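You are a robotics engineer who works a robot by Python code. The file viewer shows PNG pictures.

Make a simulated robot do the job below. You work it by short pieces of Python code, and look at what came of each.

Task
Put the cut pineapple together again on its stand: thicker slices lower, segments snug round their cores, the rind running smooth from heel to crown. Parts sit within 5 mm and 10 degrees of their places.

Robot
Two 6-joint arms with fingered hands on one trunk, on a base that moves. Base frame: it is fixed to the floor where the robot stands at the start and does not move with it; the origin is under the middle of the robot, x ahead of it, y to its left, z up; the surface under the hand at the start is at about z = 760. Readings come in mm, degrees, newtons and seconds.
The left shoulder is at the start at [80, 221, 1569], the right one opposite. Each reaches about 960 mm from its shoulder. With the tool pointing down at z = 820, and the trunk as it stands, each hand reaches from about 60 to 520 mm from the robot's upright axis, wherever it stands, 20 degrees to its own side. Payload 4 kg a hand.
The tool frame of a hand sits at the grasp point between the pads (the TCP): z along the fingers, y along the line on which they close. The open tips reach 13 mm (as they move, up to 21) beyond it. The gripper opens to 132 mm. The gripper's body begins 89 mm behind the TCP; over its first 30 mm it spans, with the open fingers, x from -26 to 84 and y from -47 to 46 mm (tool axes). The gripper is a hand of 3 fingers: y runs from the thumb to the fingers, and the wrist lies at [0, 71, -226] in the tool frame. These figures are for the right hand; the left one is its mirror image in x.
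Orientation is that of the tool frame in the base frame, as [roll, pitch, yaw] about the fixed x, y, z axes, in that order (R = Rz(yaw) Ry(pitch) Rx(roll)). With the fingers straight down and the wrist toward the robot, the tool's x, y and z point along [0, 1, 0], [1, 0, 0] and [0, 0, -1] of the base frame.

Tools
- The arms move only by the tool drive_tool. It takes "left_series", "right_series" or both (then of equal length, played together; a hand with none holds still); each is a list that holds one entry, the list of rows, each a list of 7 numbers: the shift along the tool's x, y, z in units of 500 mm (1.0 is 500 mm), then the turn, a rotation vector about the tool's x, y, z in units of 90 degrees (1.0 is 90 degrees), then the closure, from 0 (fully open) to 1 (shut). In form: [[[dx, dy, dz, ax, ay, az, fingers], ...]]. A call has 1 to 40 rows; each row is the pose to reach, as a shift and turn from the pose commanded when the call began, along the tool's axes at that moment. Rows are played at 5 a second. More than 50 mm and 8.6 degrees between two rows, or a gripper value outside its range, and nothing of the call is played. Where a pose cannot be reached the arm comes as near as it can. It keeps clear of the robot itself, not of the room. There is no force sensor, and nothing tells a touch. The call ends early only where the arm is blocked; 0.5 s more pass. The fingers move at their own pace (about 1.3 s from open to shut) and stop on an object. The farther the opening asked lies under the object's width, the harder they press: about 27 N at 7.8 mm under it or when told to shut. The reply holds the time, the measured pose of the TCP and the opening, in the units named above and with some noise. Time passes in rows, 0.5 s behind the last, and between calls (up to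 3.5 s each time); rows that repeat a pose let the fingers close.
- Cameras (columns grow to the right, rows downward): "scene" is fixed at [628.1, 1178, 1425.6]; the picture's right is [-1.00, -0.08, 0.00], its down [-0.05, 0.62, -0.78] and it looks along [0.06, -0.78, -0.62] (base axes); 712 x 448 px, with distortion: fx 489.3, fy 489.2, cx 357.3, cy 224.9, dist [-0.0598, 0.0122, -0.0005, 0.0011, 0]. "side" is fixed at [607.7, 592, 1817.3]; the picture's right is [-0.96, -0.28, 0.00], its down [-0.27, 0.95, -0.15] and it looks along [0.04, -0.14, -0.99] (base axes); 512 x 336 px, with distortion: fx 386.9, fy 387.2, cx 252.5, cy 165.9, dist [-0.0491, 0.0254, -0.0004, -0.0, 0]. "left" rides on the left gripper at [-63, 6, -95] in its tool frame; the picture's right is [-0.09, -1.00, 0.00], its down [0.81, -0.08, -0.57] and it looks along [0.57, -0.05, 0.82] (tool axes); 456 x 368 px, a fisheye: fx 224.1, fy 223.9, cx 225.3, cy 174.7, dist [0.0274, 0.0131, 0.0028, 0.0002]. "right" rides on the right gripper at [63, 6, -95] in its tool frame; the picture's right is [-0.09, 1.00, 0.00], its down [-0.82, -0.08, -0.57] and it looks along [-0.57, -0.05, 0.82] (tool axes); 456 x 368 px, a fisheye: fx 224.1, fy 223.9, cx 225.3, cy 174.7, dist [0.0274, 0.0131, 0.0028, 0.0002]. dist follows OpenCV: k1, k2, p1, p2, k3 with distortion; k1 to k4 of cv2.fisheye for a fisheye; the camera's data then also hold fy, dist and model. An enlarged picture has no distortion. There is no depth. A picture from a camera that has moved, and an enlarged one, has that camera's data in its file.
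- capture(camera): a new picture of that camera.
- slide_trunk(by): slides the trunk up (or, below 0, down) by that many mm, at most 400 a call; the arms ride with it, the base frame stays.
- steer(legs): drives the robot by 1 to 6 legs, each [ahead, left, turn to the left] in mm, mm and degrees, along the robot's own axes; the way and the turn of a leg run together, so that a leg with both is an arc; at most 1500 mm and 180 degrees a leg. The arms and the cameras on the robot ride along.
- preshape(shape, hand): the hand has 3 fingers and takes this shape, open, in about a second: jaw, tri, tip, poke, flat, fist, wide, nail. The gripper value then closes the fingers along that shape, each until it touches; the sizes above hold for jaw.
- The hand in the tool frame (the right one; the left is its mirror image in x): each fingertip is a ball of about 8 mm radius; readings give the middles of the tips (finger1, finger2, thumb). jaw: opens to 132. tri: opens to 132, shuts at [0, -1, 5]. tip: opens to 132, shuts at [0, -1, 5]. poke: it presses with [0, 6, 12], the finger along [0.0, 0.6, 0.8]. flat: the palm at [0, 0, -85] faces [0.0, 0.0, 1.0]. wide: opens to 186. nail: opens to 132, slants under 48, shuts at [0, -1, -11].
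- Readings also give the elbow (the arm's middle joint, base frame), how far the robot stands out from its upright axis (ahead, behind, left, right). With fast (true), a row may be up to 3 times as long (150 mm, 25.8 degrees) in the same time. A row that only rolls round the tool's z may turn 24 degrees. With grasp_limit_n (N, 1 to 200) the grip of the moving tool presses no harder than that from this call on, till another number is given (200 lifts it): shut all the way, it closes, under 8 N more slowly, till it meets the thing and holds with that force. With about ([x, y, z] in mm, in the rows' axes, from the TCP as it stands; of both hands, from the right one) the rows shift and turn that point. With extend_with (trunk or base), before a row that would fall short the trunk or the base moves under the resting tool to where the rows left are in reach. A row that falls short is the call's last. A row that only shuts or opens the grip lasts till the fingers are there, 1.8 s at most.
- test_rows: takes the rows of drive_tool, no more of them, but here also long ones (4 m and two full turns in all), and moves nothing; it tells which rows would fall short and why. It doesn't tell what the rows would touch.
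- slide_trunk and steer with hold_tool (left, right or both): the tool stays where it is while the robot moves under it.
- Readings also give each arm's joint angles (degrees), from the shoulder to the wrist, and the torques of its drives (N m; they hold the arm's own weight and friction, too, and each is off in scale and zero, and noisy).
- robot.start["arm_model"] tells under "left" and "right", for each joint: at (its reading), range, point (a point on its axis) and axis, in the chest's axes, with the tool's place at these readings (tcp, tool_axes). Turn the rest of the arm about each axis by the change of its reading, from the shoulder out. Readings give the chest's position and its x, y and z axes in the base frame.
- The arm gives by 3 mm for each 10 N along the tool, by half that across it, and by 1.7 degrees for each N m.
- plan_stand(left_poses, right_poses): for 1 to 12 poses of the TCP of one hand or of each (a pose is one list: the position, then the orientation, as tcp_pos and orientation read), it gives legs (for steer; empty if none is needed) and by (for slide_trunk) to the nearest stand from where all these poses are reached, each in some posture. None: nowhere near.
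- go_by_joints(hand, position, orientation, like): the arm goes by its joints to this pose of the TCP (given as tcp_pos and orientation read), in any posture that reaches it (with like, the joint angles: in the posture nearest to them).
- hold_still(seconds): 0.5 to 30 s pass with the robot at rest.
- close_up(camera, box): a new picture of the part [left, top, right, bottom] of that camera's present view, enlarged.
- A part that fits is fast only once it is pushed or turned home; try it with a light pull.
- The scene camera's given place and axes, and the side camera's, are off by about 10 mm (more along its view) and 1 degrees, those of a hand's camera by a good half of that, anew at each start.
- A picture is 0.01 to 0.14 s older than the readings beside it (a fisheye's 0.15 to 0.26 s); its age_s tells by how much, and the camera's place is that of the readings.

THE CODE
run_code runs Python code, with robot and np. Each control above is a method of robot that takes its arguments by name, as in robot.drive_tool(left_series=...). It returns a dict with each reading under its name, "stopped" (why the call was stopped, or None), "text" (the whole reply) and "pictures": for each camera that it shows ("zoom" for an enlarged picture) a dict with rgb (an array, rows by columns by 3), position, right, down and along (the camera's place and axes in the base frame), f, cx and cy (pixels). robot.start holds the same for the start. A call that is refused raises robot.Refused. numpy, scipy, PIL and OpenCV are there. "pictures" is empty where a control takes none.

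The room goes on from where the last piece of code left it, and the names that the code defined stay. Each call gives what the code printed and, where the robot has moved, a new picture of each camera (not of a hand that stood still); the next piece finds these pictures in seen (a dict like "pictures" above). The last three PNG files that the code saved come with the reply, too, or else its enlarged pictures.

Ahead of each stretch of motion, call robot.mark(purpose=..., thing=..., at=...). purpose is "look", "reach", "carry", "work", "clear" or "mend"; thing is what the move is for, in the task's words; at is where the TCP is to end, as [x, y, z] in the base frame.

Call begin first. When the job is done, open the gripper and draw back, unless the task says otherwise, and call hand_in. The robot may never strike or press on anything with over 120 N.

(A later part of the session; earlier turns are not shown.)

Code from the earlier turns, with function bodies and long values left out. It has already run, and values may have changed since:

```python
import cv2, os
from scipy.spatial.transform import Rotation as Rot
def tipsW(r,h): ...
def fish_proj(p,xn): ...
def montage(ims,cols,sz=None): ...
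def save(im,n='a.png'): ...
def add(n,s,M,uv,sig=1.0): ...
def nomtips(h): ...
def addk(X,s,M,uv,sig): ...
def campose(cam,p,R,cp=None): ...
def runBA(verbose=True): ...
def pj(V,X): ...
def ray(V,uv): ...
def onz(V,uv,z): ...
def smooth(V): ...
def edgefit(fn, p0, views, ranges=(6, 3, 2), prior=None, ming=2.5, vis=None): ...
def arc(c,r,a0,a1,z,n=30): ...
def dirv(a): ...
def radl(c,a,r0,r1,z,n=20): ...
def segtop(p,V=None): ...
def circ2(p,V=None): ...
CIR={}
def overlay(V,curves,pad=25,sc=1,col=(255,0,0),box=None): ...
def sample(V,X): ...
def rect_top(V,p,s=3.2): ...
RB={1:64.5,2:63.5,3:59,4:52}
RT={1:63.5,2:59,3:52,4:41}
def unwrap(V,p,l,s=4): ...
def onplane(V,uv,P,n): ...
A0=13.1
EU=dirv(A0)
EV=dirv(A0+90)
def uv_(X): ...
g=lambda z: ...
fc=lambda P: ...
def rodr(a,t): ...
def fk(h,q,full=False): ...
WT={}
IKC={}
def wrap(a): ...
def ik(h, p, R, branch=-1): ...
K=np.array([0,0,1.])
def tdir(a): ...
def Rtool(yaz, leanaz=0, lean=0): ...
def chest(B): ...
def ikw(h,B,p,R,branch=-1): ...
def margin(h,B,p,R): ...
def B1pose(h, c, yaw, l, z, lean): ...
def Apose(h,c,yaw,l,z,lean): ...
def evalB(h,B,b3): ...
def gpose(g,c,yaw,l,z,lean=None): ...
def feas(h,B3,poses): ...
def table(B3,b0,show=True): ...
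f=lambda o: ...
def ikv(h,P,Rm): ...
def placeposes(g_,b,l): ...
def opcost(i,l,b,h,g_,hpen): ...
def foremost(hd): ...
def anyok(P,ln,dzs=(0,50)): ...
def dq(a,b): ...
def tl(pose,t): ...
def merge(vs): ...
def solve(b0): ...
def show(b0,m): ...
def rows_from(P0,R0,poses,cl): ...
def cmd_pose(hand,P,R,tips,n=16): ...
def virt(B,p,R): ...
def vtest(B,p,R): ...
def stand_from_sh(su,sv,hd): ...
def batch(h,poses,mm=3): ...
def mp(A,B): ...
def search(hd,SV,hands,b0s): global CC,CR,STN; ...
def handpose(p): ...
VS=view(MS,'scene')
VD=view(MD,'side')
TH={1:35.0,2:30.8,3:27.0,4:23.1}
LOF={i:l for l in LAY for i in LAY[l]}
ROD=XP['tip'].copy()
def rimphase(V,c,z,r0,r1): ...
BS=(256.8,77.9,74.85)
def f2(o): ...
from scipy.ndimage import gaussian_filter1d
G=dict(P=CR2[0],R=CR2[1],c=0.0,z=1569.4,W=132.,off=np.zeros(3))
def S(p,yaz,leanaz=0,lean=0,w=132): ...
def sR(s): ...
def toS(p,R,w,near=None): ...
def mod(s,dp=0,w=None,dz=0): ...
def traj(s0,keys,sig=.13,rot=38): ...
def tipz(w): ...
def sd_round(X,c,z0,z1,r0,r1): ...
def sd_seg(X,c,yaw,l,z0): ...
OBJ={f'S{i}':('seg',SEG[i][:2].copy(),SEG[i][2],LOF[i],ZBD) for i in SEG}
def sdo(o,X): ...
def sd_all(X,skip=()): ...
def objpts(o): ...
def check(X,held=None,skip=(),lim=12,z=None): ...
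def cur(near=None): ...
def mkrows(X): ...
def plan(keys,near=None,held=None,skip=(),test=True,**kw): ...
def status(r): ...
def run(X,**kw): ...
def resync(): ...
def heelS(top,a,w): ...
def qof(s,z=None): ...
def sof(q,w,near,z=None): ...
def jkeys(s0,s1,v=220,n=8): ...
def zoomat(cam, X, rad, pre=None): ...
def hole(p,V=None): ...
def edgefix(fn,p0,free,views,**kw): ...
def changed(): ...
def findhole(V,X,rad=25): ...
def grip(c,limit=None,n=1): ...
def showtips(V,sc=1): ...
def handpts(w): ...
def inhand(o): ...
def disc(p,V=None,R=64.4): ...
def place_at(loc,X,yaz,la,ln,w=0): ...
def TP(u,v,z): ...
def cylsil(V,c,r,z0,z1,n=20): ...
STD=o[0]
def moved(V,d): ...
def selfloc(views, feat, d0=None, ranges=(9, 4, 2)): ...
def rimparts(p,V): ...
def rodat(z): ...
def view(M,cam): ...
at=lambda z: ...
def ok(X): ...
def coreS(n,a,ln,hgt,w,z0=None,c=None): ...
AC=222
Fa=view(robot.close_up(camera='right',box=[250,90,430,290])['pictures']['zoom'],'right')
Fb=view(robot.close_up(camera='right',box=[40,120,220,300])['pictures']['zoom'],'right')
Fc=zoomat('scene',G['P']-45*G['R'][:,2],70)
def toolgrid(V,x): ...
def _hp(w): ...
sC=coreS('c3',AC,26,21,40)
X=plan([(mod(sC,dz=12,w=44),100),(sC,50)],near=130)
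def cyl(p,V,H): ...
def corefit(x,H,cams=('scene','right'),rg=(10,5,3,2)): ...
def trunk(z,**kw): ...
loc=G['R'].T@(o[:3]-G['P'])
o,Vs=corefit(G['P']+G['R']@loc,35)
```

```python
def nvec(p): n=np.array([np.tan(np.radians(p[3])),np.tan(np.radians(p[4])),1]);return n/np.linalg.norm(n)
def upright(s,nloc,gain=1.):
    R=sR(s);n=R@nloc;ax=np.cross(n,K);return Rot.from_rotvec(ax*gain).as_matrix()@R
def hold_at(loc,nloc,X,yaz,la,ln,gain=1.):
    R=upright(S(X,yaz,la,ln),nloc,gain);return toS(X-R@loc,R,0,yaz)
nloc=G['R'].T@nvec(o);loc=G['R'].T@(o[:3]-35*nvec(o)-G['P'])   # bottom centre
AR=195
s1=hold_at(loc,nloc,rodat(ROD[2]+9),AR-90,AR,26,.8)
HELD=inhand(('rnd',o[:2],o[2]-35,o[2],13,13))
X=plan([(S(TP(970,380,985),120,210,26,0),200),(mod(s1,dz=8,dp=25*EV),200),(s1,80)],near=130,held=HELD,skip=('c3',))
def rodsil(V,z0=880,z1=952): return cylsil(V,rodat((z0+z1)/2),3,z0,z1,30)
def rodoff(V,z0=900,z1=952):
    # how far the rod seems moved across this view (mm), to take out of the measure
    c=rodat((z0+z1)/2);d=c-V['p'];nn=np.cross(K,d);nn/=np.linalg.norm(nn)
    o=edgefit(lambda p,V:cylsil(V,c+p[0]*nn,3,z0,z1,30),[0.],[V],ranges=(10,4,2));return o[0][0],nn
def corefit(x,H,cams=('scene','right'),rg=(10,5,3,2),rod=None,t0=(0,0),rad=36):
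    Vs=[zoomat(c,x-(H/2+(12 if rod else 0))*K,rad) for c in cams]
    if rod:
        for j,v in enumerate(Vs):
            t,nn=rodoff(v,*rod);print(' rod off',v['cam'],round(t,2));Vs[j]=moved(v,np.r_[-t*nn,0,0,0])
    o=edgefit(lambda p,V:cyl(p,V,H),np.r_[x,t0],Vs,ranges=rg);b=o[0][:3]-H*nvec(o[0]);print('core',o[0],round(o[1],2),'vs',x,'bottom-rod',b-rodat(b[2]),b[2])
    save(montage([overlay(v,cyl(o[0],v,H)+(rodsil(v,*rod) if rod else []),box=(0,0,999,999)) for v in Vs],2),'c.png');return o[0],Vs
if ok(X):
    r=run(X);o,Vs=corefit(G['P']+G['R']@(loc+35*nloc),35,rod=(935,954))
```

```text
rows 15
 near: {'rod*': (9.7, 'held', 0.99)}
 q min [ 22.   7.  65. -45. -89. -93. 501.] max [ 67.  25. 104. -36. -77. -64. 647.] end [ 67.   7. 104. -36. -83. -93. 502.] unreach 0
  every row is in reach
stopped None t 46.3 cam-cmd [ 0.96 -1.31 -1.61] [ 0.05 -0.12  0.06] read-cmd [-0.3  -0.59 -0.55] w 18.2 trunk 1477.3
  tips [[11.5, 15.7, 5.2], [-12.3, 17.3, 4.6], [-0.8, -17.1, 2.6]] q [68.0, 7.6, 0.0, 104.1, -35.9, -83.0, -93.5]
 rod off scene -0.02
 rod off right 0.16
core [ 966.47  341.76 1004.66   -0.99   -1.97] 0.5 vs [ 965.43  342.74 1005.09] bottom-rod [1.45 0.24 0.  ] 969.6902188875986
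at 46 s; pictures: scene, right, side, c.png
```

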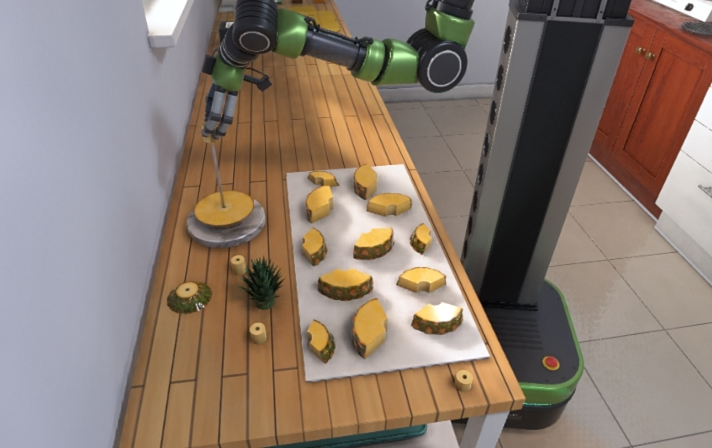

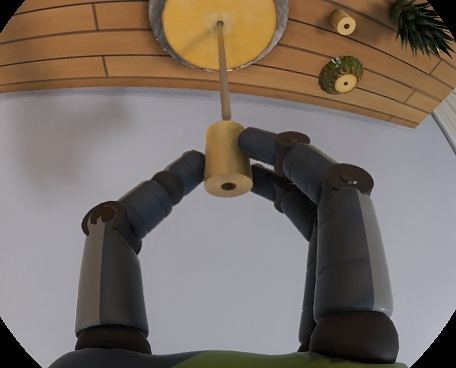

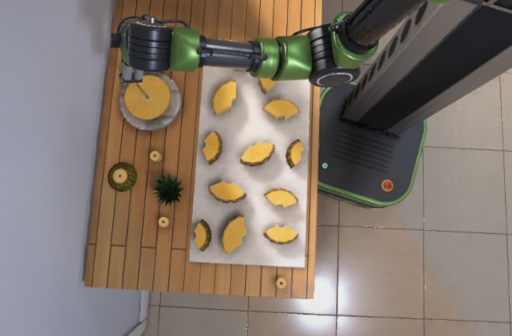

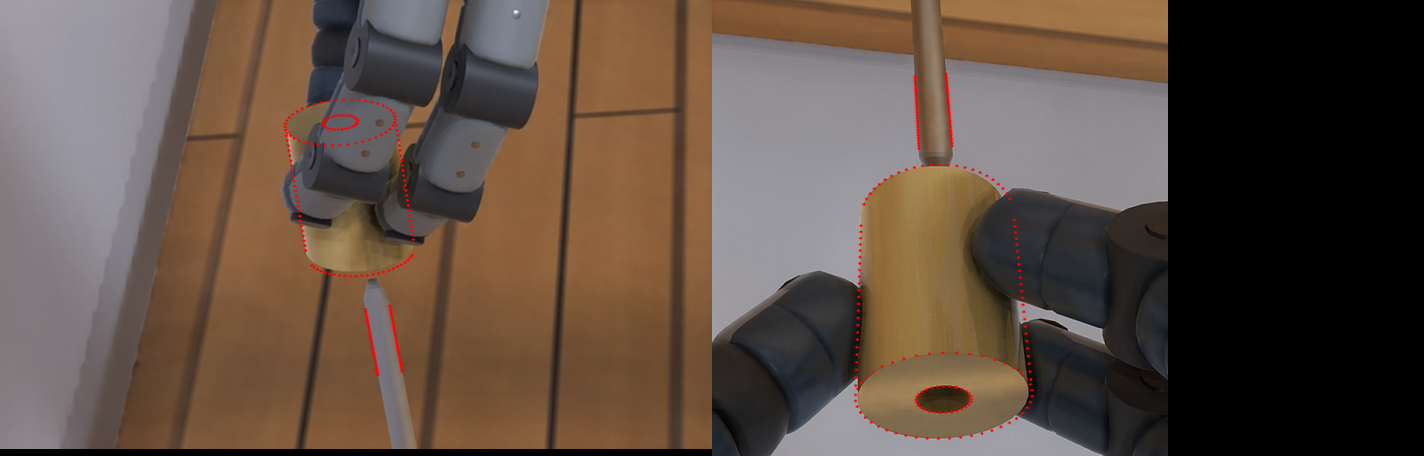

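```python
nloc=G['R'].T@nvec(o);loc=G['R'].T@(o[:3]-35*nvec(o)-G['P'])
Rk=upright(cur(105),nloc,.7)
at=lambda z:toS(rodat(z)-Rk@loc,Rk,0,105)
X=plan([(at(966),25),(at(945),28),(at(915),50),(at(822),85),(at(807),35)],near=105,skip=('c3',))
if ok(X):
    r=run(X);o,Vs=corefit(G['P']+G['R']@(loc+35*nloc),35)
```

```text
rows 18
 near: {'rod': (4.1, 'box', 0.99), 'heel': (9.0, 'f1tip', 0.99)}
 q min [ 67.   6.  77. -43. -83. -93. 502.] max [ 67.   8. 104. -36. -63. -75. 608.] end [ 67.   7.  77. -43. -63. -75. 608.] unreach 0
  every row is in reach
stopped None t 50.1 cam-cmd [-0.31 -0.61 -0.76] [ 0.17  0.26 -0.12] read-cmd [-1.56 -0.31  0.43] w 19.0 trunk 1477.3
  tips [[11.9, 14.8, 4.6], [-12.0, 16.4, 4.0], [-0.8, -17.1, 2.6]] q [67.2, 7.4, 0.0, 77.3, -41.9, -63.4, -76.4]
core [964.55 342.54 842.58  -2.51  -0.99] 0.67 vs [965.04 342.9  842.  ] bottom-rod [ 0.86 -0.12  0.  ] 807.6185704161464
at 50 s; pictures: scene, right, side, c.png
```

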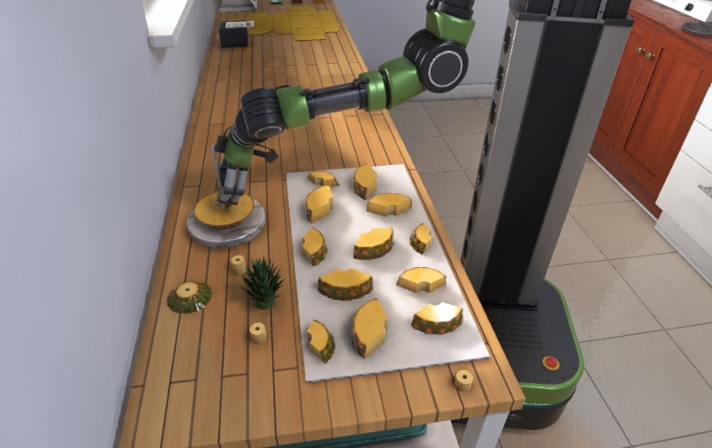

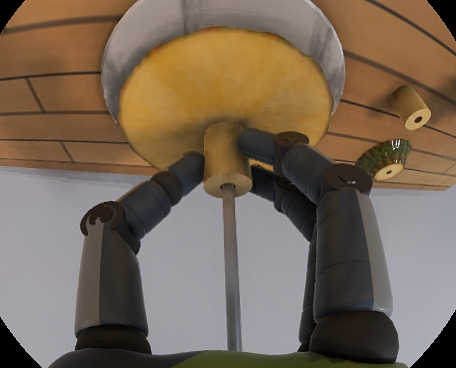

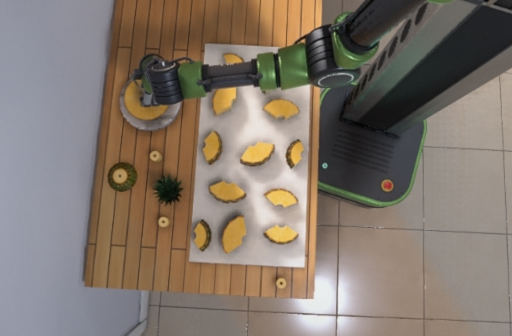

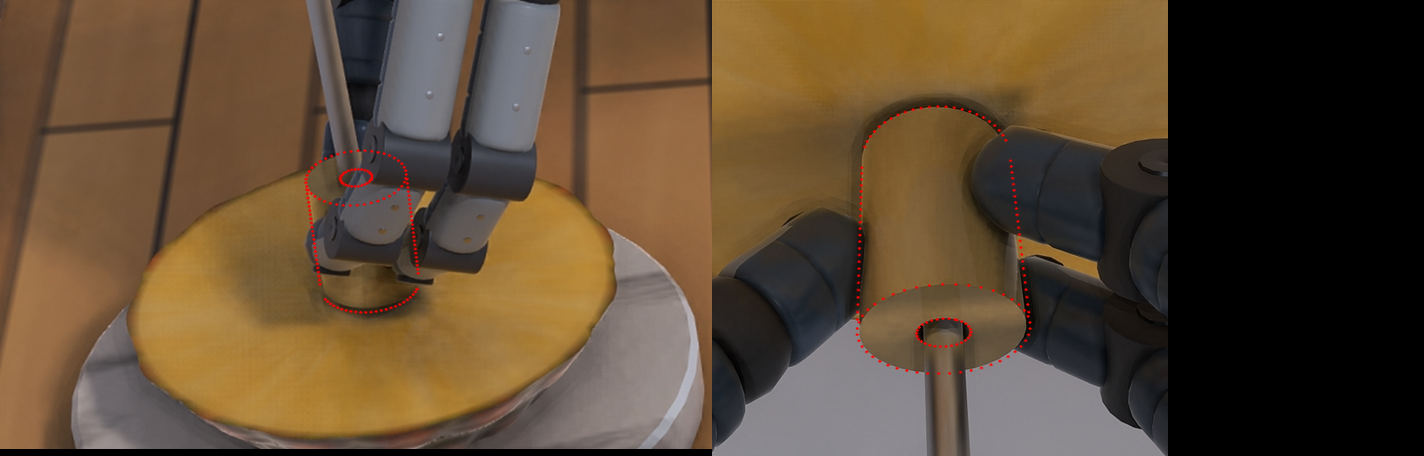

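```python
ZB={1:806.2};
for l in (2,3,4): ZB[l]=ZB[l-1]+TH[l-1]
OBJ['c3']=('rnd',rodat(820)[:2],ZB[1],ZB[2],13,13)
BUL=1.2
def Rat(l,hh): t=hh/TH[l];return RB[l]+(RT[l]-RB[l])*t+4*t*(1-t)*BUL
def bgrip(c,yaw,z0,l,typ,s,hgt,le=0,t=0,ex=0,rho=None):
    # returns state (width = piece width + ex); t>0 leans the wrist to the thumb's side
    a=yaw+s*58.5;e=tdir(a);n=tdir(a-90*s);rho=rho or (22.5 if typ=='B1' else 34)
    sl=np.hypot(1,(RB[l]-RT[l])/TH[l]);hr=hgt+np.sin(np.radians(t))*30*(1 if typ=='B1' else -1);Rr=Rat(l,hr)+8*sl
    far=np.sqrt(Rr**2-rho**2) if typ=='B2' else (np.sqrt(Rr**2-(rho-12)**2)+np.sqrt(Rr**2-(rho+12)**2))/2
    w=far-8;ya=a-90*s+(180 if typ=='B2' else 0)
    L=le*np.array([np.cos(np.radians(a)),np.sin(np.radians(a))])-t*np.array([np.cos(np.radians(ya)),np.sin(np.radians(ya))])
    st_=np.r_[np.r_[c[:2],z0+hgt]+rho*e+(far-8)/2*n,ya,L,w+ex];st_[:3]-=sR(st_)@np.array([0,-.4,tipz(w-4)-.4]);return st_
def segpose(p): return p[:3],Rot.from_euler('xy',p[4:6],degrees=True).as_matrix()@rodr(K,np.radians(p[3]))
def segcurves(p,l,V):
    c,R=segpose(p);o=np.zeros(2);H=TH[l];cam=R.T@(V['p']-c)
    cs=segtop([0,0,0,58.5,H,RT[l]-.8,13.65])[:3]
    for s in(1,-1):
        if (cam@dirv(s*148.5))>12: cs+=[radl(o,s*58.5,16,RB[l]-3,0,16),np.linspace(13.65*dirv(s*58.5)+2*K,13.65*dirv(s*58.5)+(H-2)*K,12)]
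    if cam[0]<-25 and abs(cam[1])<-cam[0]*1.2: cs.append(arc(o,13.65,-35,35,0,10))
    rim=arc(o,RT[l]-.3,-54,54,H,24);cs.append(rim)
    return [x@R.T+c for x in cs]
def occl(V,X,extra=()):
    P,r,_=handpts(G['hold'] or G['W']*(1-G['c']));P=G['P']+P@G['R'].T;r=r+1.5
    if V['cam']=='right': k=np.linalg.norm(P-V['p'],axis=1)>45;P=P[k];r=r[k]
    P=np.vstack([P,[rodat(z) for z in np.arange(800,962,3)]]);r=np.r_[r,np.full(len(P)-len(r),3.8)]
    d=X-V['p'];L=np.linalg.norm(d,axis=1);d=d/L[:,None];Q=P-V['p'];t=d@Q.T;d2=(Q*Q).sum(1)[None]-t*t
    hid=((d2<r**2)&(t<L[:,None]+2)&(t>0)).any(1)
    for n in extra:
        T=np.arange(3,110,2.);Y=(X[:,None]-T[None,:,None]*d[:,None]).reshape(-1,3);hid|=(sdo(OBJ[n],Y).reshape(len(X),-1)<-.3).any(1)
    return hid
def segfit(p0,l,Vs,free=range(6),extra=(),ranges=(10,5,3,2),sig=(3,3,2,3,2,2),show='c.png'):
    p0=np.array(p0,float);free=list(free);masks={};ncs={}
    def full(q): p=p0.copy();p[free]=q;return p
    c0,R0=segpose(p0);loc={}
    for j,V in enumerate(Vs):
        out=[]
        for cv_ in segcurves(p0,l,V):
            vis=~occl(V,cv_,extra);idx=np.where(vis)[0]
            for run_ in np.split(idx,np.where(np.diff(idx)>1)[0]+1):
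                if len(run_)>=3: out.append((cv_[run_]-c0)@R0)
        loc[id(V)]=out
    def fn(q,V): c,R=segpose(full(q));return [x@R.T+c for x in loc[id(V)]]
    Vs=[V for V in Vs if loc[id(V)]]
    q,e,n=edgefit(fn,p0[free],Vs,ranges=ranges,prior=lambda q:(q-p0[free])/np.array(sig)[free]*.8,ming=1.5)
    if show: save(montage([overlay(V,fn(q,V),box=(0,0,999,999)) for V in Vs],3 if len(Vs)>2 else 2),show)
    p=full(q);print('seg',p,'d',p-p0,'err',round(e,2),n);return p
def segp(i): o=OBJ[f'S{i}'];return np.r_[o[1],o[4],o[2],0,0]
def segctr(p,l): return p[:3]+RB[l]*.5*dirv(p[3])+TH[l]*.6*K
robot.mark(purpose='clear',thing='core of the thickest slice',at=(G['P']-50*G['R'][:,2]).tolist())
r=grip(1-42/186);G['hold']=0
CUR=dict(i=2,l=1,typ='B2',s=1,hgt=19,le=6,t=0,b=340)
def pickS(ex,C=None): C=C or CUR;o=OBJ[f"S{C['i']}"];return bgrip(o[1],o[2]-A0,o[4],C['l'],C['typ'],C['s'],C['hgt'],C['le'],C['t'],ex,C.get('rho'))
sP=pickS(18);s0=cur(105)
X=plan([(mod(s0,dp=35*tdir(195)+28*K,w=55),110),(mod(sP,dz=62,dp=40*EU),220),(mod(sP,dz=42),130)],near=105);check(np.array([mod(sP,dz=d) for d in np.linspace(42,0,8)]))
if ok(X):
    robot.mark(purpose='reach',thing='first segment of the thickest slice',at=sP[:3].tolist())
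    r=run(X);p=segp(2);Vs=[zoomat(c,segctr(p,1),62) for c in('scene','right')]
    for v in Vs: segfit(p,1,[v],free=[0,1,3],show=None)
    segfit(p,1,Vs,free=[0,1,3])
```

```text
stopped None t 51.4 cam-cmd [-0.69 -0.92 -0.84] [ 0.17  0.25 -0.12] read-cmd [-1.86 -0.71  0.43] w 42.6 trunk 1477.3
  tips [[11.8, 28.9, 4.5], [-11.8, 29.4, 4.6], [0.0, -30.2, 4.2]] q [67.2, 7.4, 0.0, 77.4, -42.0, -63.3, -76.4]
rows 12
 near: {'c3': (7.6, 'f2tip', 0.11), 'heel': (9.1, 'f1tip', 0.0), 'rod': (4.2, 'box', 0.0)}
 q min [  67.  -32.   77.  -43.  -68. -129.  452.] max [ 73.   7. 115. -35. -59. -75. 608.] end [  73.  -32.  114.  -36.  -59. -127.  453.] unreach 0
  every row is in reach
 near: {'S2': (7.6, 'thtip', 0.88), 'S4': (7.0, 'f2link', 0.88), 'table': (6.2, 'f2tip', 0.88)}
 q min [  73.  -32.  106.  -38.  -59. -127.  453.] max [  73.  -30.  114.  -36.  -54. -122.  493.] end [  73.  -30.  106.  -38.  -54. -122.  493.] unreach 0
stopped None t 54.7 cam-cmd [ 0.47 -1.56  1.27] [-0.16  0.21  0.12] read-cmd [ 0.52  0.01 -0.33] w 72.8 trunk 1477.1
  tips [[12.6, 45.2, 4.9], [-11.8, 45.4, 5.3], [0.5, -45.4, 4.6]] q [74.6, -31.6, 0.0, 114.2, -34.7, -58.6, -128.5]
seg [629.47 177.27 765.7    3.72   0.     0.  ] d [ 0.33 -0.43  0.    0.58  0.    0.  ] err 0.44 76
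seg [628.91 177.89 765.7    2.95   0.     0.  ] d [-0.24  0.19  0.   -0.19  0.    0.  ] err 0.14 70
seg [629.01 177.73 765.7    3.08   0.     0.  ] d [-0.14  0.03  0.   -0.05  0.    0.  ] err 0.53 137
at 55 s; pictures: scene, right, side, c.png
```

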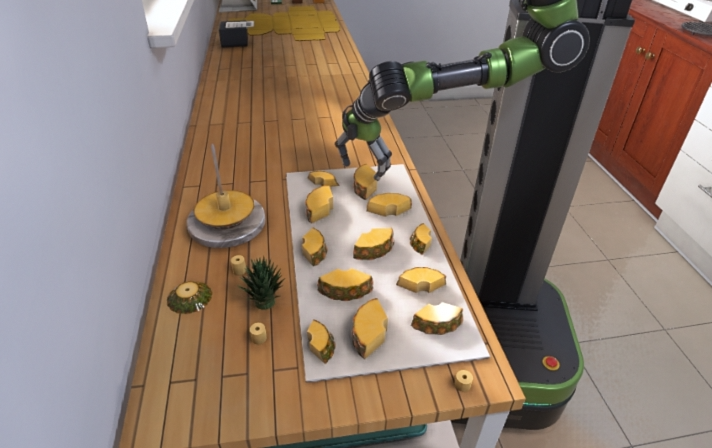

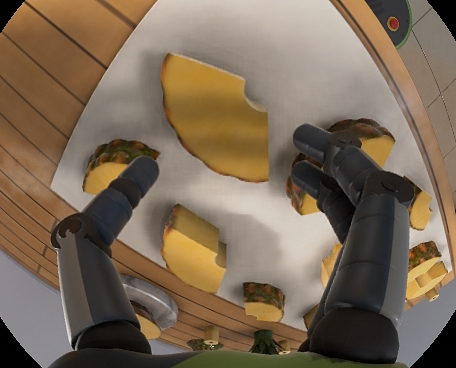

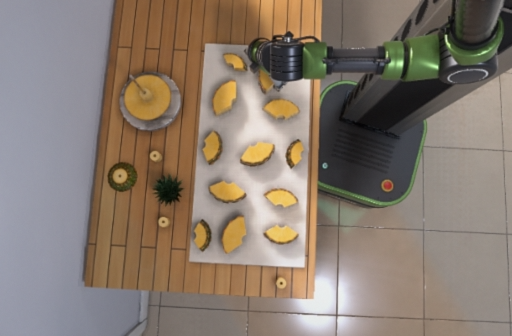

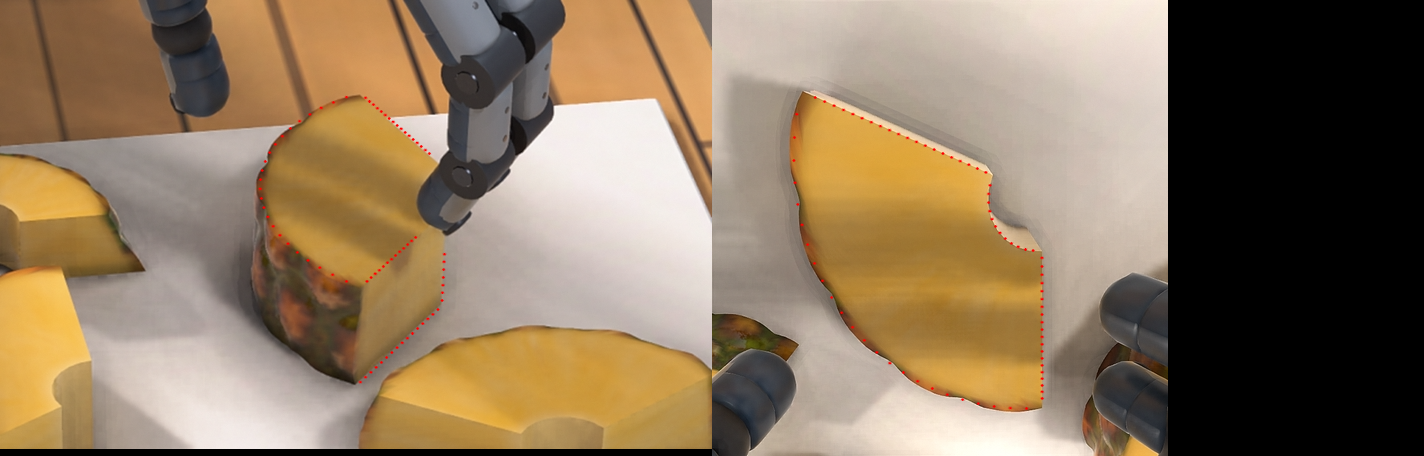

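```python
TZ=([0,132,150,186],[4.9,4.9,-0.5,-13.5])
sP=pickS(12)
X=plan([(mod(sP,dz=14,w=sP[6]+4),100),(sP,55)],near=sP[3])
def to_hand(p): c,R=segpose(p);return G['R'].T@(c-G['P']),G['R'].T@R
def from_hand(H):
    c=G['P']+G['R']@H[0];R=G['R']@H[1];n=R[:,2];ty=np.degrees(np.arctan2(n[0],n[2]));tx=-np.degrees(np.arcsin(n[1]))
    Z=Rot.from_euler('xy',[tx,ty],degrees=True).as_matrix().T@R;return np.r_[c,np.degrees(np.arctan2(Z[1,0],Z[0,0])),tx,ty]
def look_held(cams=('scene','right'),extra=(),**kw):
    p=from_hand(G['H']);l=CUR['l'];Vs=[zoomat(c,segctr(p,l),62) for c in cams];G['Vs']=Vs
    p=segfit(p,l,Vs,extra=extra,**kw);G['H']=to_hand(p);return p
if ok(X):
    r=run(X);G['H']=to_hand(segp(2));r=grip(1.0,15);G['hold']=r['right_gripper_width']
    p=look_held(free=[0,1,3])
```

```text
rows 6
 near: {'S2': (5.2, 'thtip', 0.97), 'S4': (8.7, 'f2link', 0.94), 'table': (9.3, 'f2tip', 0.97)}
 q min [  73.  -32.  106.  -38.  -59. -127.  453.] max [  73.  -30.  114.  -36.  -54. -122.  493.] end [  73.  -30.  106.  -38.  -54. -122.  493.] unreach 0
  every row is in reach
stopped None t 56.1 cam-cmd [-0.31 -1.58 -0.38] [-0.13  0.08  0.06] read-cmd [-0.85 -0.44  0.12] w 68.9 trunk 1477.1
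  tips [[11.8, 42.7, 6.3], [-11.7, 42.2, 4.8], [0.4, -44.7, 3.5]] q [74.6, -29.7, 0.0, 105.9, -37.3, -53.3, -123.9]
stopped None t 57.5 cam-cmd [ 0.38 -1.49 -1.38] [-0.13  0.26  0.05] read-cmd [-0.85 -0.54 -0.38] w 49.6 trunk 1477.0
  tips [[11.1, 33.9, 5.1], [-11.9, 32.9, 5.1], [0.0, -31.7, 2.9]] q [74.7, -29.7, 0.0, 105.8, -37.3, -53.3, -124.0]
seg [628.75 178.75 765.7    1.17  -0.    -0.  ] d [-0.4   1.05  0.   -1.97  0.    0.  ] err 0.53 102
at 58 s; pictures: scene, right, side, c.png
```

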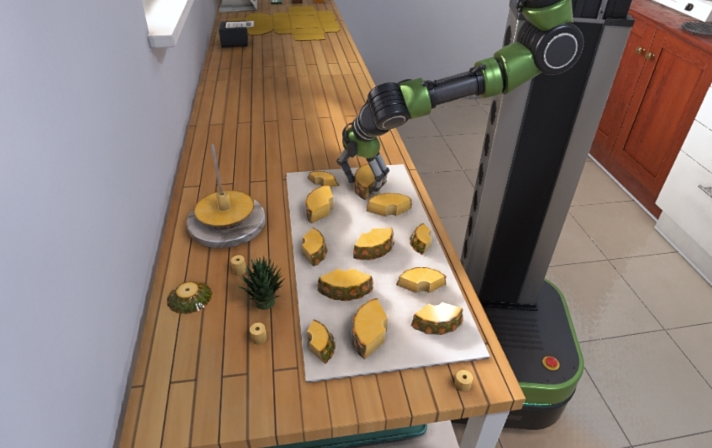

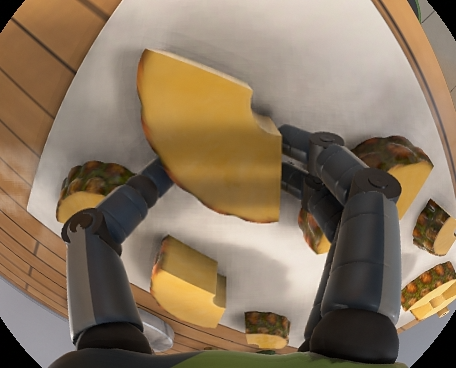

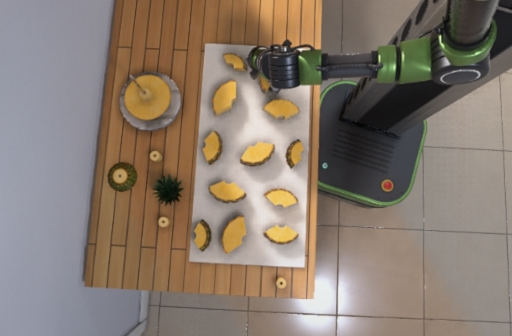

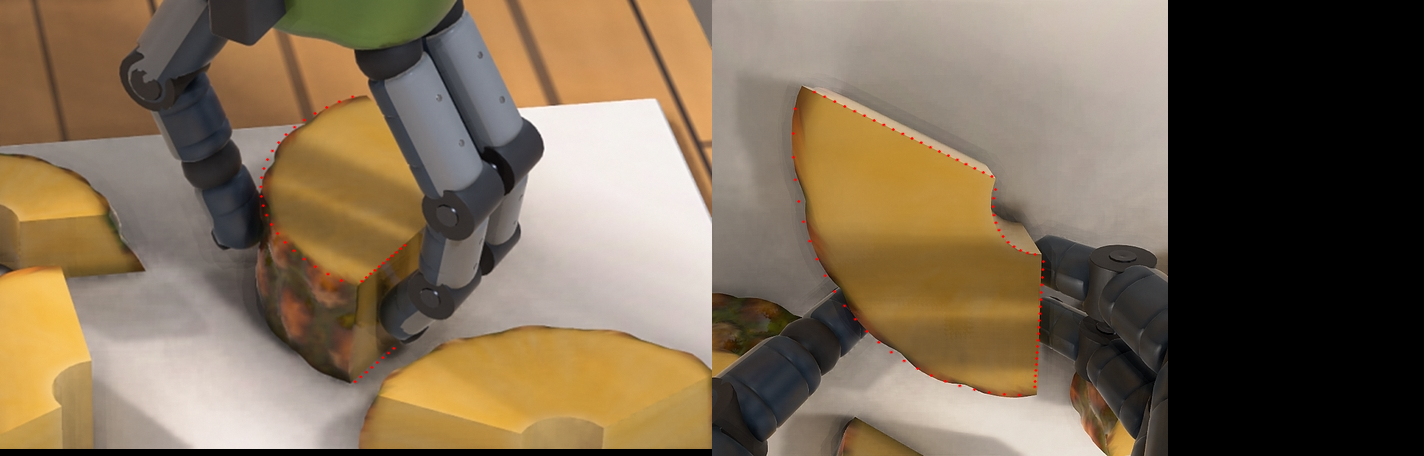

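```python
G['Hfit']=G['H'];G['Hpre']=to_hand(segp(2));G['bias']=p-segp(2)
G['H']=to_hand((p+segp(2))/2)
CTR=rodat(820)
def placeS(b,z,off=0,offaz=None,near=None,H=None,ctr=None,tilt=1.):
    H=H or G['H'];c=np.r_[(CTR if ctr is None else ctr)[:2],z]+off*tdir(b if offaz is None else offaz)
    R=rodr(K,np.radians(b+A0))@H[1].T;return toS(c-R@H[0],R,0,near)
def heldpts(): c,R=G['H'];return objpts(('seg',np.zeros(2),0,CUR['l'],0))@R.T+c
s0=cur(138);b=340
s3=placeS(b,ZB[1]+7,13,-30,near=128);s2=placeS(b,ZB[1]+16,50,-55,near=128)
s1=mod(s2,dp=-110*EU-45*EV+10*K);s1[3]=132
X=plan([(mod(s0,dz=25),80),(mod(s0,dz=52,dp=20*EU),150),(s1,200),(s2,150),(s3,90)],near=138,held=heldpts(),skip=('S2',))
if ok(X):
    robot.mark(purpose='carry',thing='first segment of the thickest slice',at=placeS(b,ZB[1],near=128)[:3].tolist())
    r=run(X);H0=G['H'];G['H']=G['Hfit'];p=look_held(extra=('c3',));G['H1']=G['H'];G['H']=H0;print(from_hand(H0))
```

```text
rows 18
 near: {'table': (9.4, 'f2tip', 0.0), 'table*': (0.1, 'held', 0.0), 'rod': (-4.0, 'f2link', 0.7), 'c3': (5.5, 'f1tip', 0.92), 'heel*': (7.0, 'held', 0.98), 'c3*': (10.3, 'held', 0.99)}
 q min [  67.  -31.   40.  -42.  -69. -131.  460.] max [  75.   35.  113.  -34.  -54. -108.  700.] end [  67.   34.   41.  -42.  -63. -108.  698.] unreach 0
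  every row is in reach
stopped None t 62.3 cam-cmd [-1.25 -1.49 -0.84] [-0.15  0.15  0.01] read-cmd [-1.07  0.84 -0.48] w 48.7 trunk 1476.9
  tips [[11.1, 33.9, 5.1], [-11.6, 32.0, 5.3], [0.0, -31.7, 2.9]] q [67.0, 33.5, 0.0, 41.9, -41.3, -63.1, -108.6]
seg [974.56 340.37 815.03  -7.95   4.25   3.91] d [-3.01  0.38  1.83 -0.06  4.25  3.91] err 0.4 116
[977.69 339.44 813.2   -6.9   -0.     0.  ]
at 62 s; pictures: scene, right, side, c.png
```

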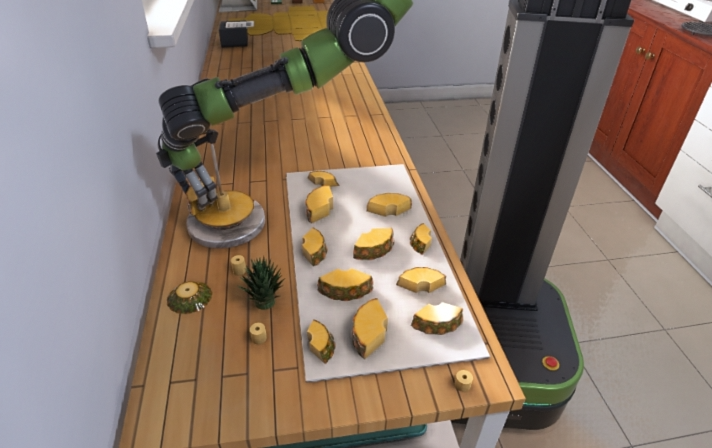

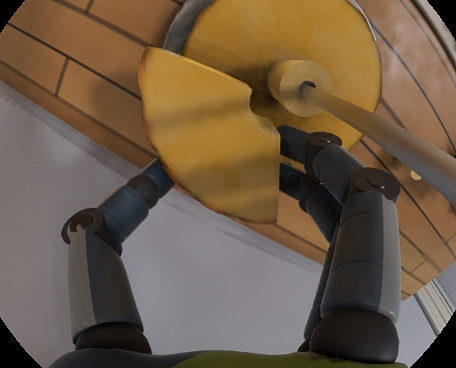

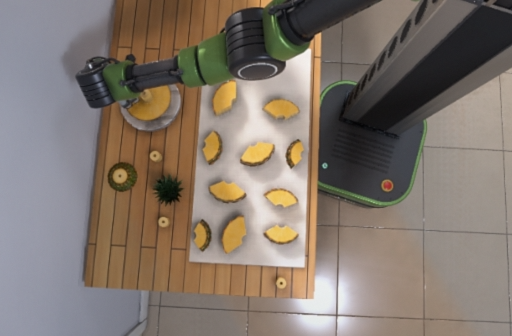

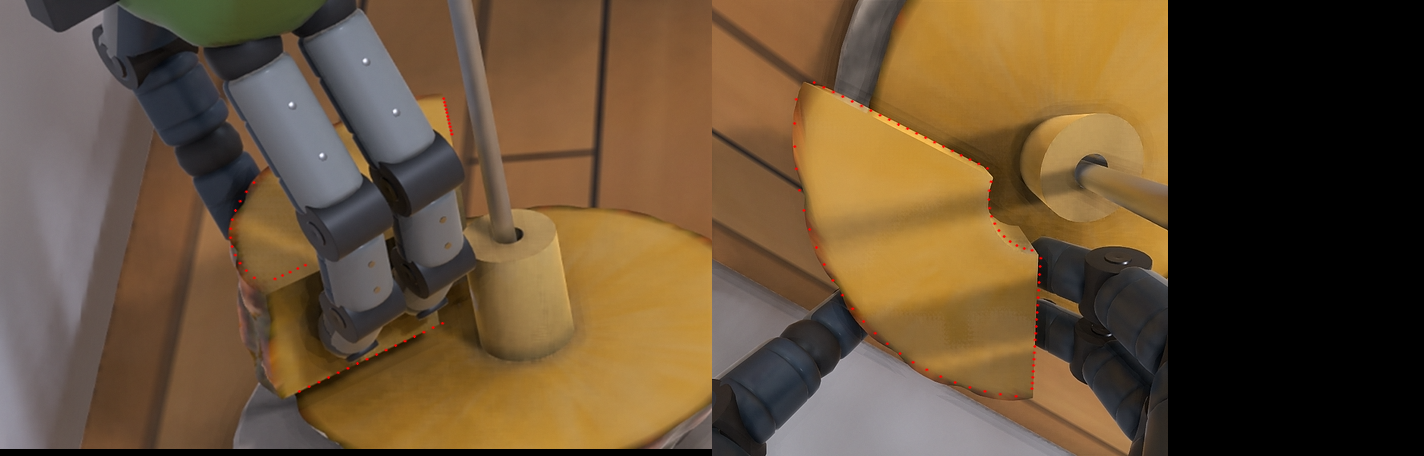

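```python
import io,contextlib
def check(X,held=None,skip=(),lim=12,z=None):
    B=BS+(z or G['z'],);c,Rc=chest(B);best={};Q=[]
    for k_,s in enumerate(X):
        R=sR(s);P,r,nm=handpts(s[6]);P=s[:3]+P@R.T;q,D=ikw('right',B,s[:3],R);Q.append(np.r_[q if q is not None else np.full(6,np.nan),D])
        if q is not None:
            pts=c+fk('right',q,True)[2]@Rc.T;F=pts[4]+np.linspace(0,1,8)[1:,None]*(pts[2]-pts[4]);P=np.vstack([P,F]);r=np.r_[r,np.full(7,65)];nm=nm+['arm']*7
        n0=len(P)
        if held is not None: P=np.vstack([P,s[:3]+held@R.T]);r=np.r_[r,np.zeros(len(held))];nm=nm+['held']*len(held)
        for n,d in sd_all(P,skip).items():
            d=d-r
            for tag,grp in (('',slice(0,n0)),('*',slice(n0,None))):
                dd=d[grp]
                if len(dd) and dd.min()<lim:
                    j=dd.argmin()
                    if n+tag not in best or dd[j]<best[n+tag][0]: best[n+tag]=(round(float(dd[j]),1),nm[grp][j],round(k_/len(X),2))
    Q=np.array(Q);print(' near:',best);print(' q',np.nanmin(Q,0).round(),np.nanmax(Q,0).round(),'unreach',np.isnan(Q[:,0]).sum());G['near']=best;return best
def ok(X,allow=()):
    bad={k:v for k,v in G['nearplan'].items() if k not in allow and v[0]<(-0.3 if k[-1]=='*' else 1.5)}
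    if bad: print('NOT RUN',bad);return False
    t=robot.test_rows(right_series=[mkrows(X)[:40]])
    if 'every row is in reach' not in t: print('NOT RUN',t['text'].split('\n')[0]);return False
    return True
def plan(keys,near=None,held=None,skip=(),**kw):
    X,Xd=traj(cur(near),keys,**kw);print('rows',len(X));G['nearplan']=check(Xd,held,skip);return X
vs=zoomat('scene',rodat(880),95);vd=zoomat('side',rodat(780),95)
print('rod',rodoff(vs,850,950),rodoff(G['Vs'][1],846,870))
print(edgefit(lambda p,V:[arc(p[:2],85.16,A0+100,A0+200,778.95,60)],STD[:2],[vs,vd],ranges=(6,3,2)),[edgefit(lambda p,V:[arc(p[:2],85.16,A0+100,A0+200,778.95,60)],STD[:2],[VS,VD],ranges=(6,3,2))])
G['H']=G['Hfit'];p=segfit(from_hand(G['H']),1,G['Vs'][1:],free=[0,1,3],extra=('c3',),show=None);G['H']=H0
print(edgefix(circ2,np.r_[CTR[:2],841.2,13,4.1],[0,1,2],G['Vs'],ranges=(6,3,2)))
```

```text
rod (np.float64(0.650507573041128), array([ 0.93,  0.37, -0.  ])) (np.float64(0.053613971926693364), array([-0.89, -0.46,  0.  ]))
(array([965.77, 344.35]), np.float64(0.26522949951269587), 88) [(array([965.37, 343.77]), np.float64(0.4758615951886057), 121)]
seg [976.54 339.7  813.2   -9.08  -0.     0.  ] d [-1.04 -0.29  0.   -1.19  0.    0.  ] err 0.38 69
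(array([964.  , 343.59, 840.21,  13.  ,   4.1 ]), np.float64(0.64), 140)
at 62 s; pictures: 368_zoom.png, 369_zoom.png
```

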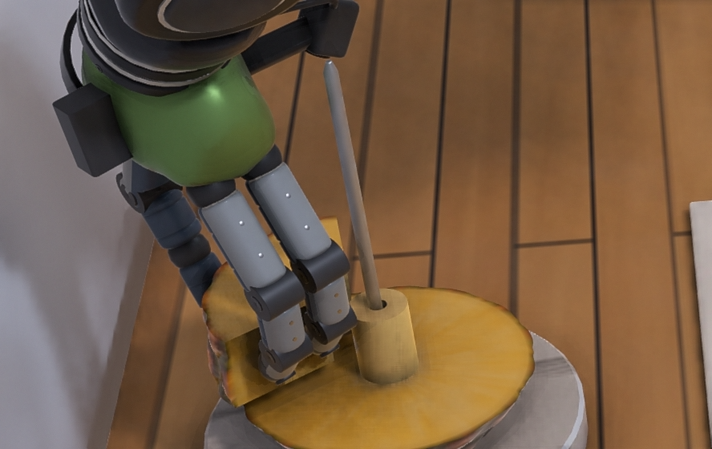

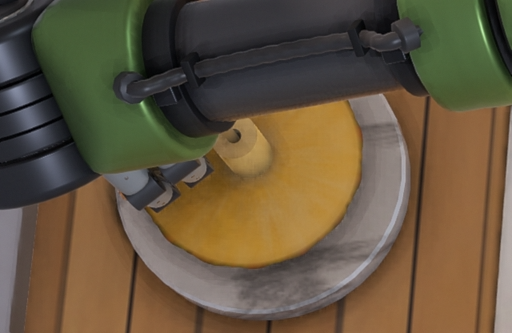

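```python
CTR=np.array([965.6,343.5,820]);OBJ['c3']=('rnd',np.array([964.2,343.6]),805.5,840.5,13,13)
pe=from_hand(H0)+np.array([-1.04,-.29,0,-1.19,0,0]);G['H']=to_hand(pe)
sF=placeS(b,805.8,0.6,near=128)
X=plan([(placeS(b,808.2,2.5,near=128),35),(sF,20)],near=128,held=heldpts(),skip=('S2',))
if ok(X,allow=('heel*','c3')):
    r=run(X);pe=from_hand(G['H'])
    robot.mark(purpose='clear',thing='first segment of the thickest slice',at=(G['P']+60*K).tolist())
    r=grip(1-68/186);G['hold']=0
    Vs=[zoomat(c,segctr(pe,1),62) for c in('scene','right')]
    p=segfit(pe,1,Vs,free=[0,1,2,3],extra=('c3',));print('off',p[:2]-CTR[:2],'b',p[3]-A0)
```

```text
rows 5
 near: {'c3': (2.6, 'f1tip', 0.96), 'c3*': (2.0, 'held', 0.92), 'heel*': (-0.4, 'held', 0.96), 'heel': (8.9, 'f2tip', 0.96), 'rod': (9.8, 'cam', 0.96), 'rod*': (10.7, 'held', 0.96)}
 q [  66.   32.   41.  -42.  -63. -108.  695.] [  67.   34.   43.  -42.  -63. -108.  698.] unreach 0
stopped None t 63.6 cam-cmd [-0.79 -1.39  0.47] [-0.16  0.13 -0.21] read-cmd [-0.1   0.24  0.62] w 48.7 trunk 1476.9
  tips [[11.1, 33.9, 5.1], [-11.6, 32.0, 5.3], [0.0, -31.7, 2.9]] q [66.1, 31.7, 0.0, 43.9, -41.2, -63.2, -108.8]
stopped None t 64.7 cam-cmd [-0.59 -1.51  0.26] [-0.17  0.13 -0.22] read-cmd [-0.    0.14  0.42] w 66.1 trunk 1476.9
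  tips [[11.8, 40.9, 5.1], [-11.5, 40.9, 4.8], [0.6, -42.6, 3.5]] q [66.1, 31.9, 0.0, 43.6, -41.3, -63.1, -108.7]
seg [966.47 344.4  805.18  -6.76  -0.     0.  ] d [ 0.28  0.98 -0.62  0.14  0.    0.  ] err 0.38 83
off [0.87 0.9 ] b -19.86258624510602
at 65 s; pictures: scene, right, side, c.png
```

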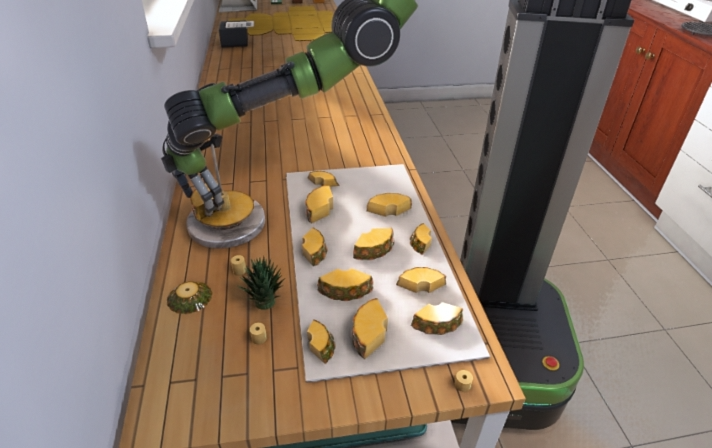

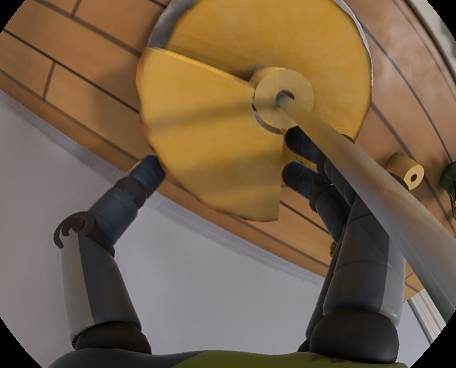

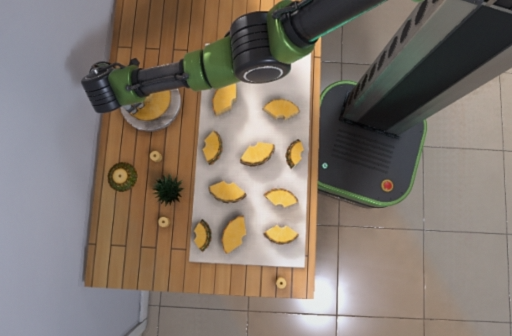

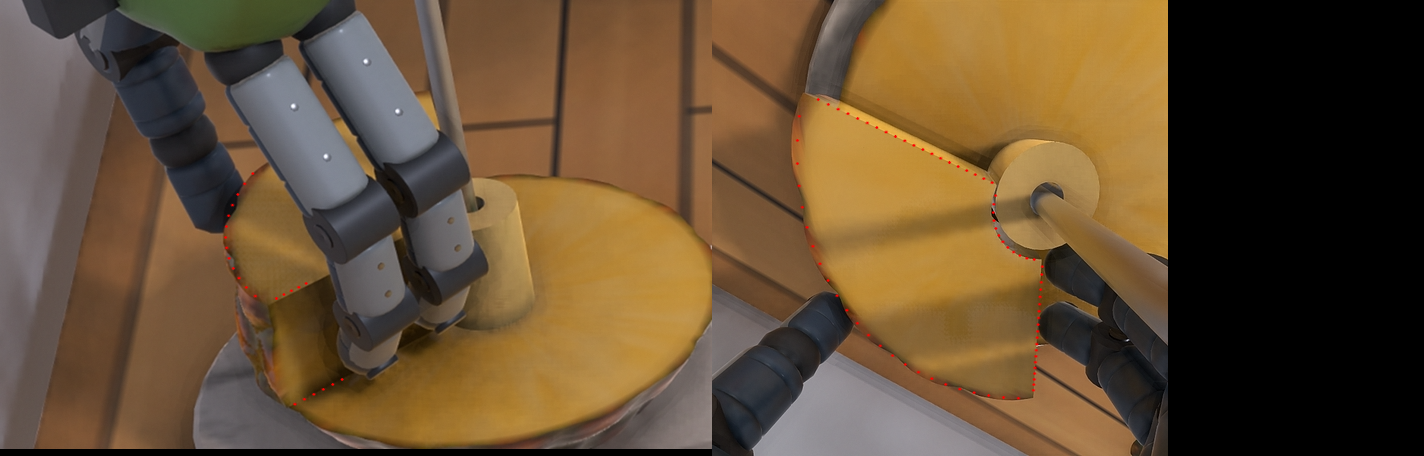

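```python
def setobj(i,p,z=None): OBJ[f'S{i}']=('seg',p[:2].copy(),p[3],LOF[i],p[2] if z is None else z)
ZB={1:805.5}
for l in (2,3,4): ZB[l]=ZB[l-1]+TH[l-1]
OBJ['heel']=('rnd',CTR[:2],779.8,ZB[1],50,65)
setobj(2,p,ZB[1])
CUR=dict(i=3,l=1,typ='B1',s=1,hgt=19,le=14,t=10,b=100)
sP=pickS(18);s0=cur(128)
print(qof(sP),qof(mod(sP,dz=42)))
s1=mod(s0,dz=36,dp=2*tdir(38));s2=mod(s1,dz=25,dp=85*tdir(-65),w=sP[6]);s3=mod(s2,dp=-120*EU);s3[3]-=25;s3[4:6]=[-8,-3]
X=plan([(s1,90),(s2,180),(s3,200)]+jkeys(s3,mod(sP,dz=50))+[(mod(sP,dz=42),100)],near=128);check(np.array([mod(sP,dz=d) for d in np.linspace(42,0,8)]))
print(np.c_[X[::3,:3]@EU,X[::3,:3]@EV,X[::3,2:]].round())
def hoverlook():
    p=segp(CUR['i']);Vs=[zoomat(c,segctr(p,CUR['l']),62) for c in('scene','right')]
    p1=segfit(p,CUR['l'],Vs[1:],free=[0,1,3],show=None);segfit(p,CUR['l'],Vs,free=[0,1,3]);return p1
```

```text
[  73.73    1.61   79.92   20.62 -106.85   67.23] [  73.73    0.34   88.49   21.59 -113.66   70.03]
rows 36
 near: {'S2': (5.1, 'f1tip', 0.06), 'c3': (5.1, 'f1tip', 0.0), 'heel': (9.7, 'f2tip', 0.0), 'rod': (-11.4, 'f2link', 0.54), 'S3': (9.5, 'thtip', 0.85)}
 q [  66.    0.   43.  -42. -114. -119.  561.] [ 75.  32.  90.  22. -63.  70. 695.] unreach 0
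 near: {'S3': (4.8, 'f2tip', 0.88), 'table': (2.6, 'thtip', 0.88)}
 q [  74.    0.   80.   21. -114.   67.  567.] [  74.    2.   88.   22. -107.   70.  599.] unreach 0
[[1064.  116.  832.  131.    5.    4.   68.]
 [1077.   94.  872.  131.    5.    4.   71.]
 [1062.   41.  890.  122.    0.    2.   78.]
 [ 986.   46.  888.  103.   -9.   -4.   78.]
 [ 988.   76.  880.   83.  -19.  -11.   78.]
 [ 991.   93.  876.   62.  -27.  -13.   78.]
 [ 988.   99.  871.   40.  -33.  -11.   78.]
 [ 976.   99.  864.   18.  -34.   -5.   78.]
 [ 953.   96.  854.   -3.  -31.    3.   78.]
 [ 918.   94.  843.  -23.  -23.    9.   78.]
 [ 871.   96.  836.  -41.  -10.   14.   78.]
 [ 819.  102.  837.  -57.    5.   16.   78.]]
at 65 s; pictures: none, as the robot has not moved
```

```python
from scipy.ndimage import maximum_filter1d
def ease(s0,keys,lim=-110.5,n=10):
    SS=[];vv=[];a=s0
    for s,v in keys:
        m=n if abs(s[3]-a[3])>15 or np.linalg.norm(s[:3]-a[:3])>80 else 2
        for t in np.linspace(0,1,m+1)[1:]: SS.append(a+t*(s-a));vv.append(v)
        a=s
    c,Rc=chest(BS+(G['z'],));sh=c+Rc@IKC['right']['S'];need=[];dr=[]
    for s in SS:
        d=uv_(sh-(s[:3]+sR(s)@WT['right']));d/=np.linalg.norm(d);dr.append(d)
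        for k_ in np.arange(0,45,.5):
            s2=s.copy();s2[4:6]+=k_*d;q=qof(s2)
            if q is not None and q[4]>lim and ikw('right',BS+(G['z'],),s2[:3],sR(s2))[1]<714: break
        need.append(k_)
    need=np.array(need);sm=np.maximum(gaussian_filter1d(need,1.,mode='nearest'),need);sm[-1]=need[-1]
    if need.max()>0: print(' extra lean',need.max(),'end',need[-1])
    out=[]
    for s,v,k_,d in zip(SS,vv,sm,dr): s=s.copy();s[4:6]+=k_*d;out.append((s,v))
    return out
s1=mod(s0,dz=36,dp=2*tdir(38));s2=mod(s1,dz=15,dp=80*tdir(-70),w=sP[6]);s3=mod(s2,dp=-130*EU-15*K);s3[3]-=45;s3[4:6]=[-3,3]
X=plan(ease(s0,[(s1,90),(s2,180),(s3,200),(mod(sP,dz=50),200),(mod(sP,dz=36),100)]),near=128)
print(np.c_[X[::3,:3]@EU,X[::3,:3]@EV,X[::3,2:]].round())
```

```text
extra lean 26.5 end 3.5
rows 34
 near: {'S2': (5.1, 'f1tip', 0.06), 'c3': (5.1, 'f1tip', 0.0), 'heel': (9.7, 'f2tip', 0.0), 'rod': (0.0, 'f2link', 0.26), 'S3': (10.5, 'thtip', 0.99)}
 q [  66.   -6.   43.  -44. -111. -118.  526.] [ 74.  32.  99.  21. -63.  68. 695.] unreach 0
[[1064.  116.  832.  131.    5.    4.   68.]
 [1075.   93.  869.  131.    5.    4.   71.]
 [1063.   42.  877.  120.    3.    4.   78.]
 [ 998.   42.  869.   98.   -1.    3.   78.]
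 [ 952.   47.  863.   75.   -3.    4.   78.]
 [ 929.   56.  859.   53.   -8.    5.   78.]
 [ 908.   65.  856.   33.  -18.    6.   78.]
 [ 885.   74.  852.   11.  -23.    8.   78.]
 [ 861.   83.  848.  -12.  -22.   11.   78.]
 [ 839.   92.  844.  -33.  -15.   13.   78.]
 [ 818.  101.  840.  -53.   -5.   15.   78.]
 [ 811.  103.  825.  -60.    3.   16.   78.]]
at 65 s; pictures: none, as the robot has not moved
```

```python
s1=mod(s0,dz=36,dp=2*tdir(38));s2=mod(s1,dz=15,dp=105*tdir(-78),w=sP[6]);s2[3]-=12;s3=mod(s2,dp=-130*EU-10*K);s3[3]-=40;s3[4:6]=[-3,3]
X=plan(ease(s0,[(s1,90),(s2,180),(s3,200),(mod(sP,dz=50),200),(mod(sP,dz=36),100)],lim=-112.5),near=128)
if ok(X):
    robot.mark(purpose='reach',thing='second segment of the thickest slice',at=sP[:3].tolist())
    r=run(X);p=hoverlook()
    vs=zoomat('scene',rodat(880),95);vd=zoomat('side',rodat(880),70)
    print(edgefit(lambda p,V:cylsil(V,p[:2],3,850,950,40),ROD[:2],[vs,vd],ranges=(4,2)),edgefit(lambda p,V:cylsil(V,p[:2],3,850,950,40),ROD[:2],[VS,VD],ranges=(4,2)))
```

```text
extra lean 24.0 end 0.5
rows 33
 near: {'S2': (5.1, 'f1tip', 0.07), 'c3': (5.1, 'f1tip', 0.0), 'heel': (9.7, 'f2tip', 0.0), 'rod': (4.0, 'f1link', 0.13), 'S3': (11.5, 'thtip', 0.99)}
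 q [  66.   -5.   43.  -44. -113. -113.  529.] [ 75.  33.  98.  21. -63.  69. 695.] unreach 0
NOT RUN right hand would fall short: row 30, 31, 32, 33 (row 30: joint 5 at its end (1 is at the shoulder); short by 8.0 mm and 346.0 degrees; another posture of the arm reaches the last pose; with extend_with the robot looks for a place from which the rows are in reach)
at 65 s; pictures: scene, side
```

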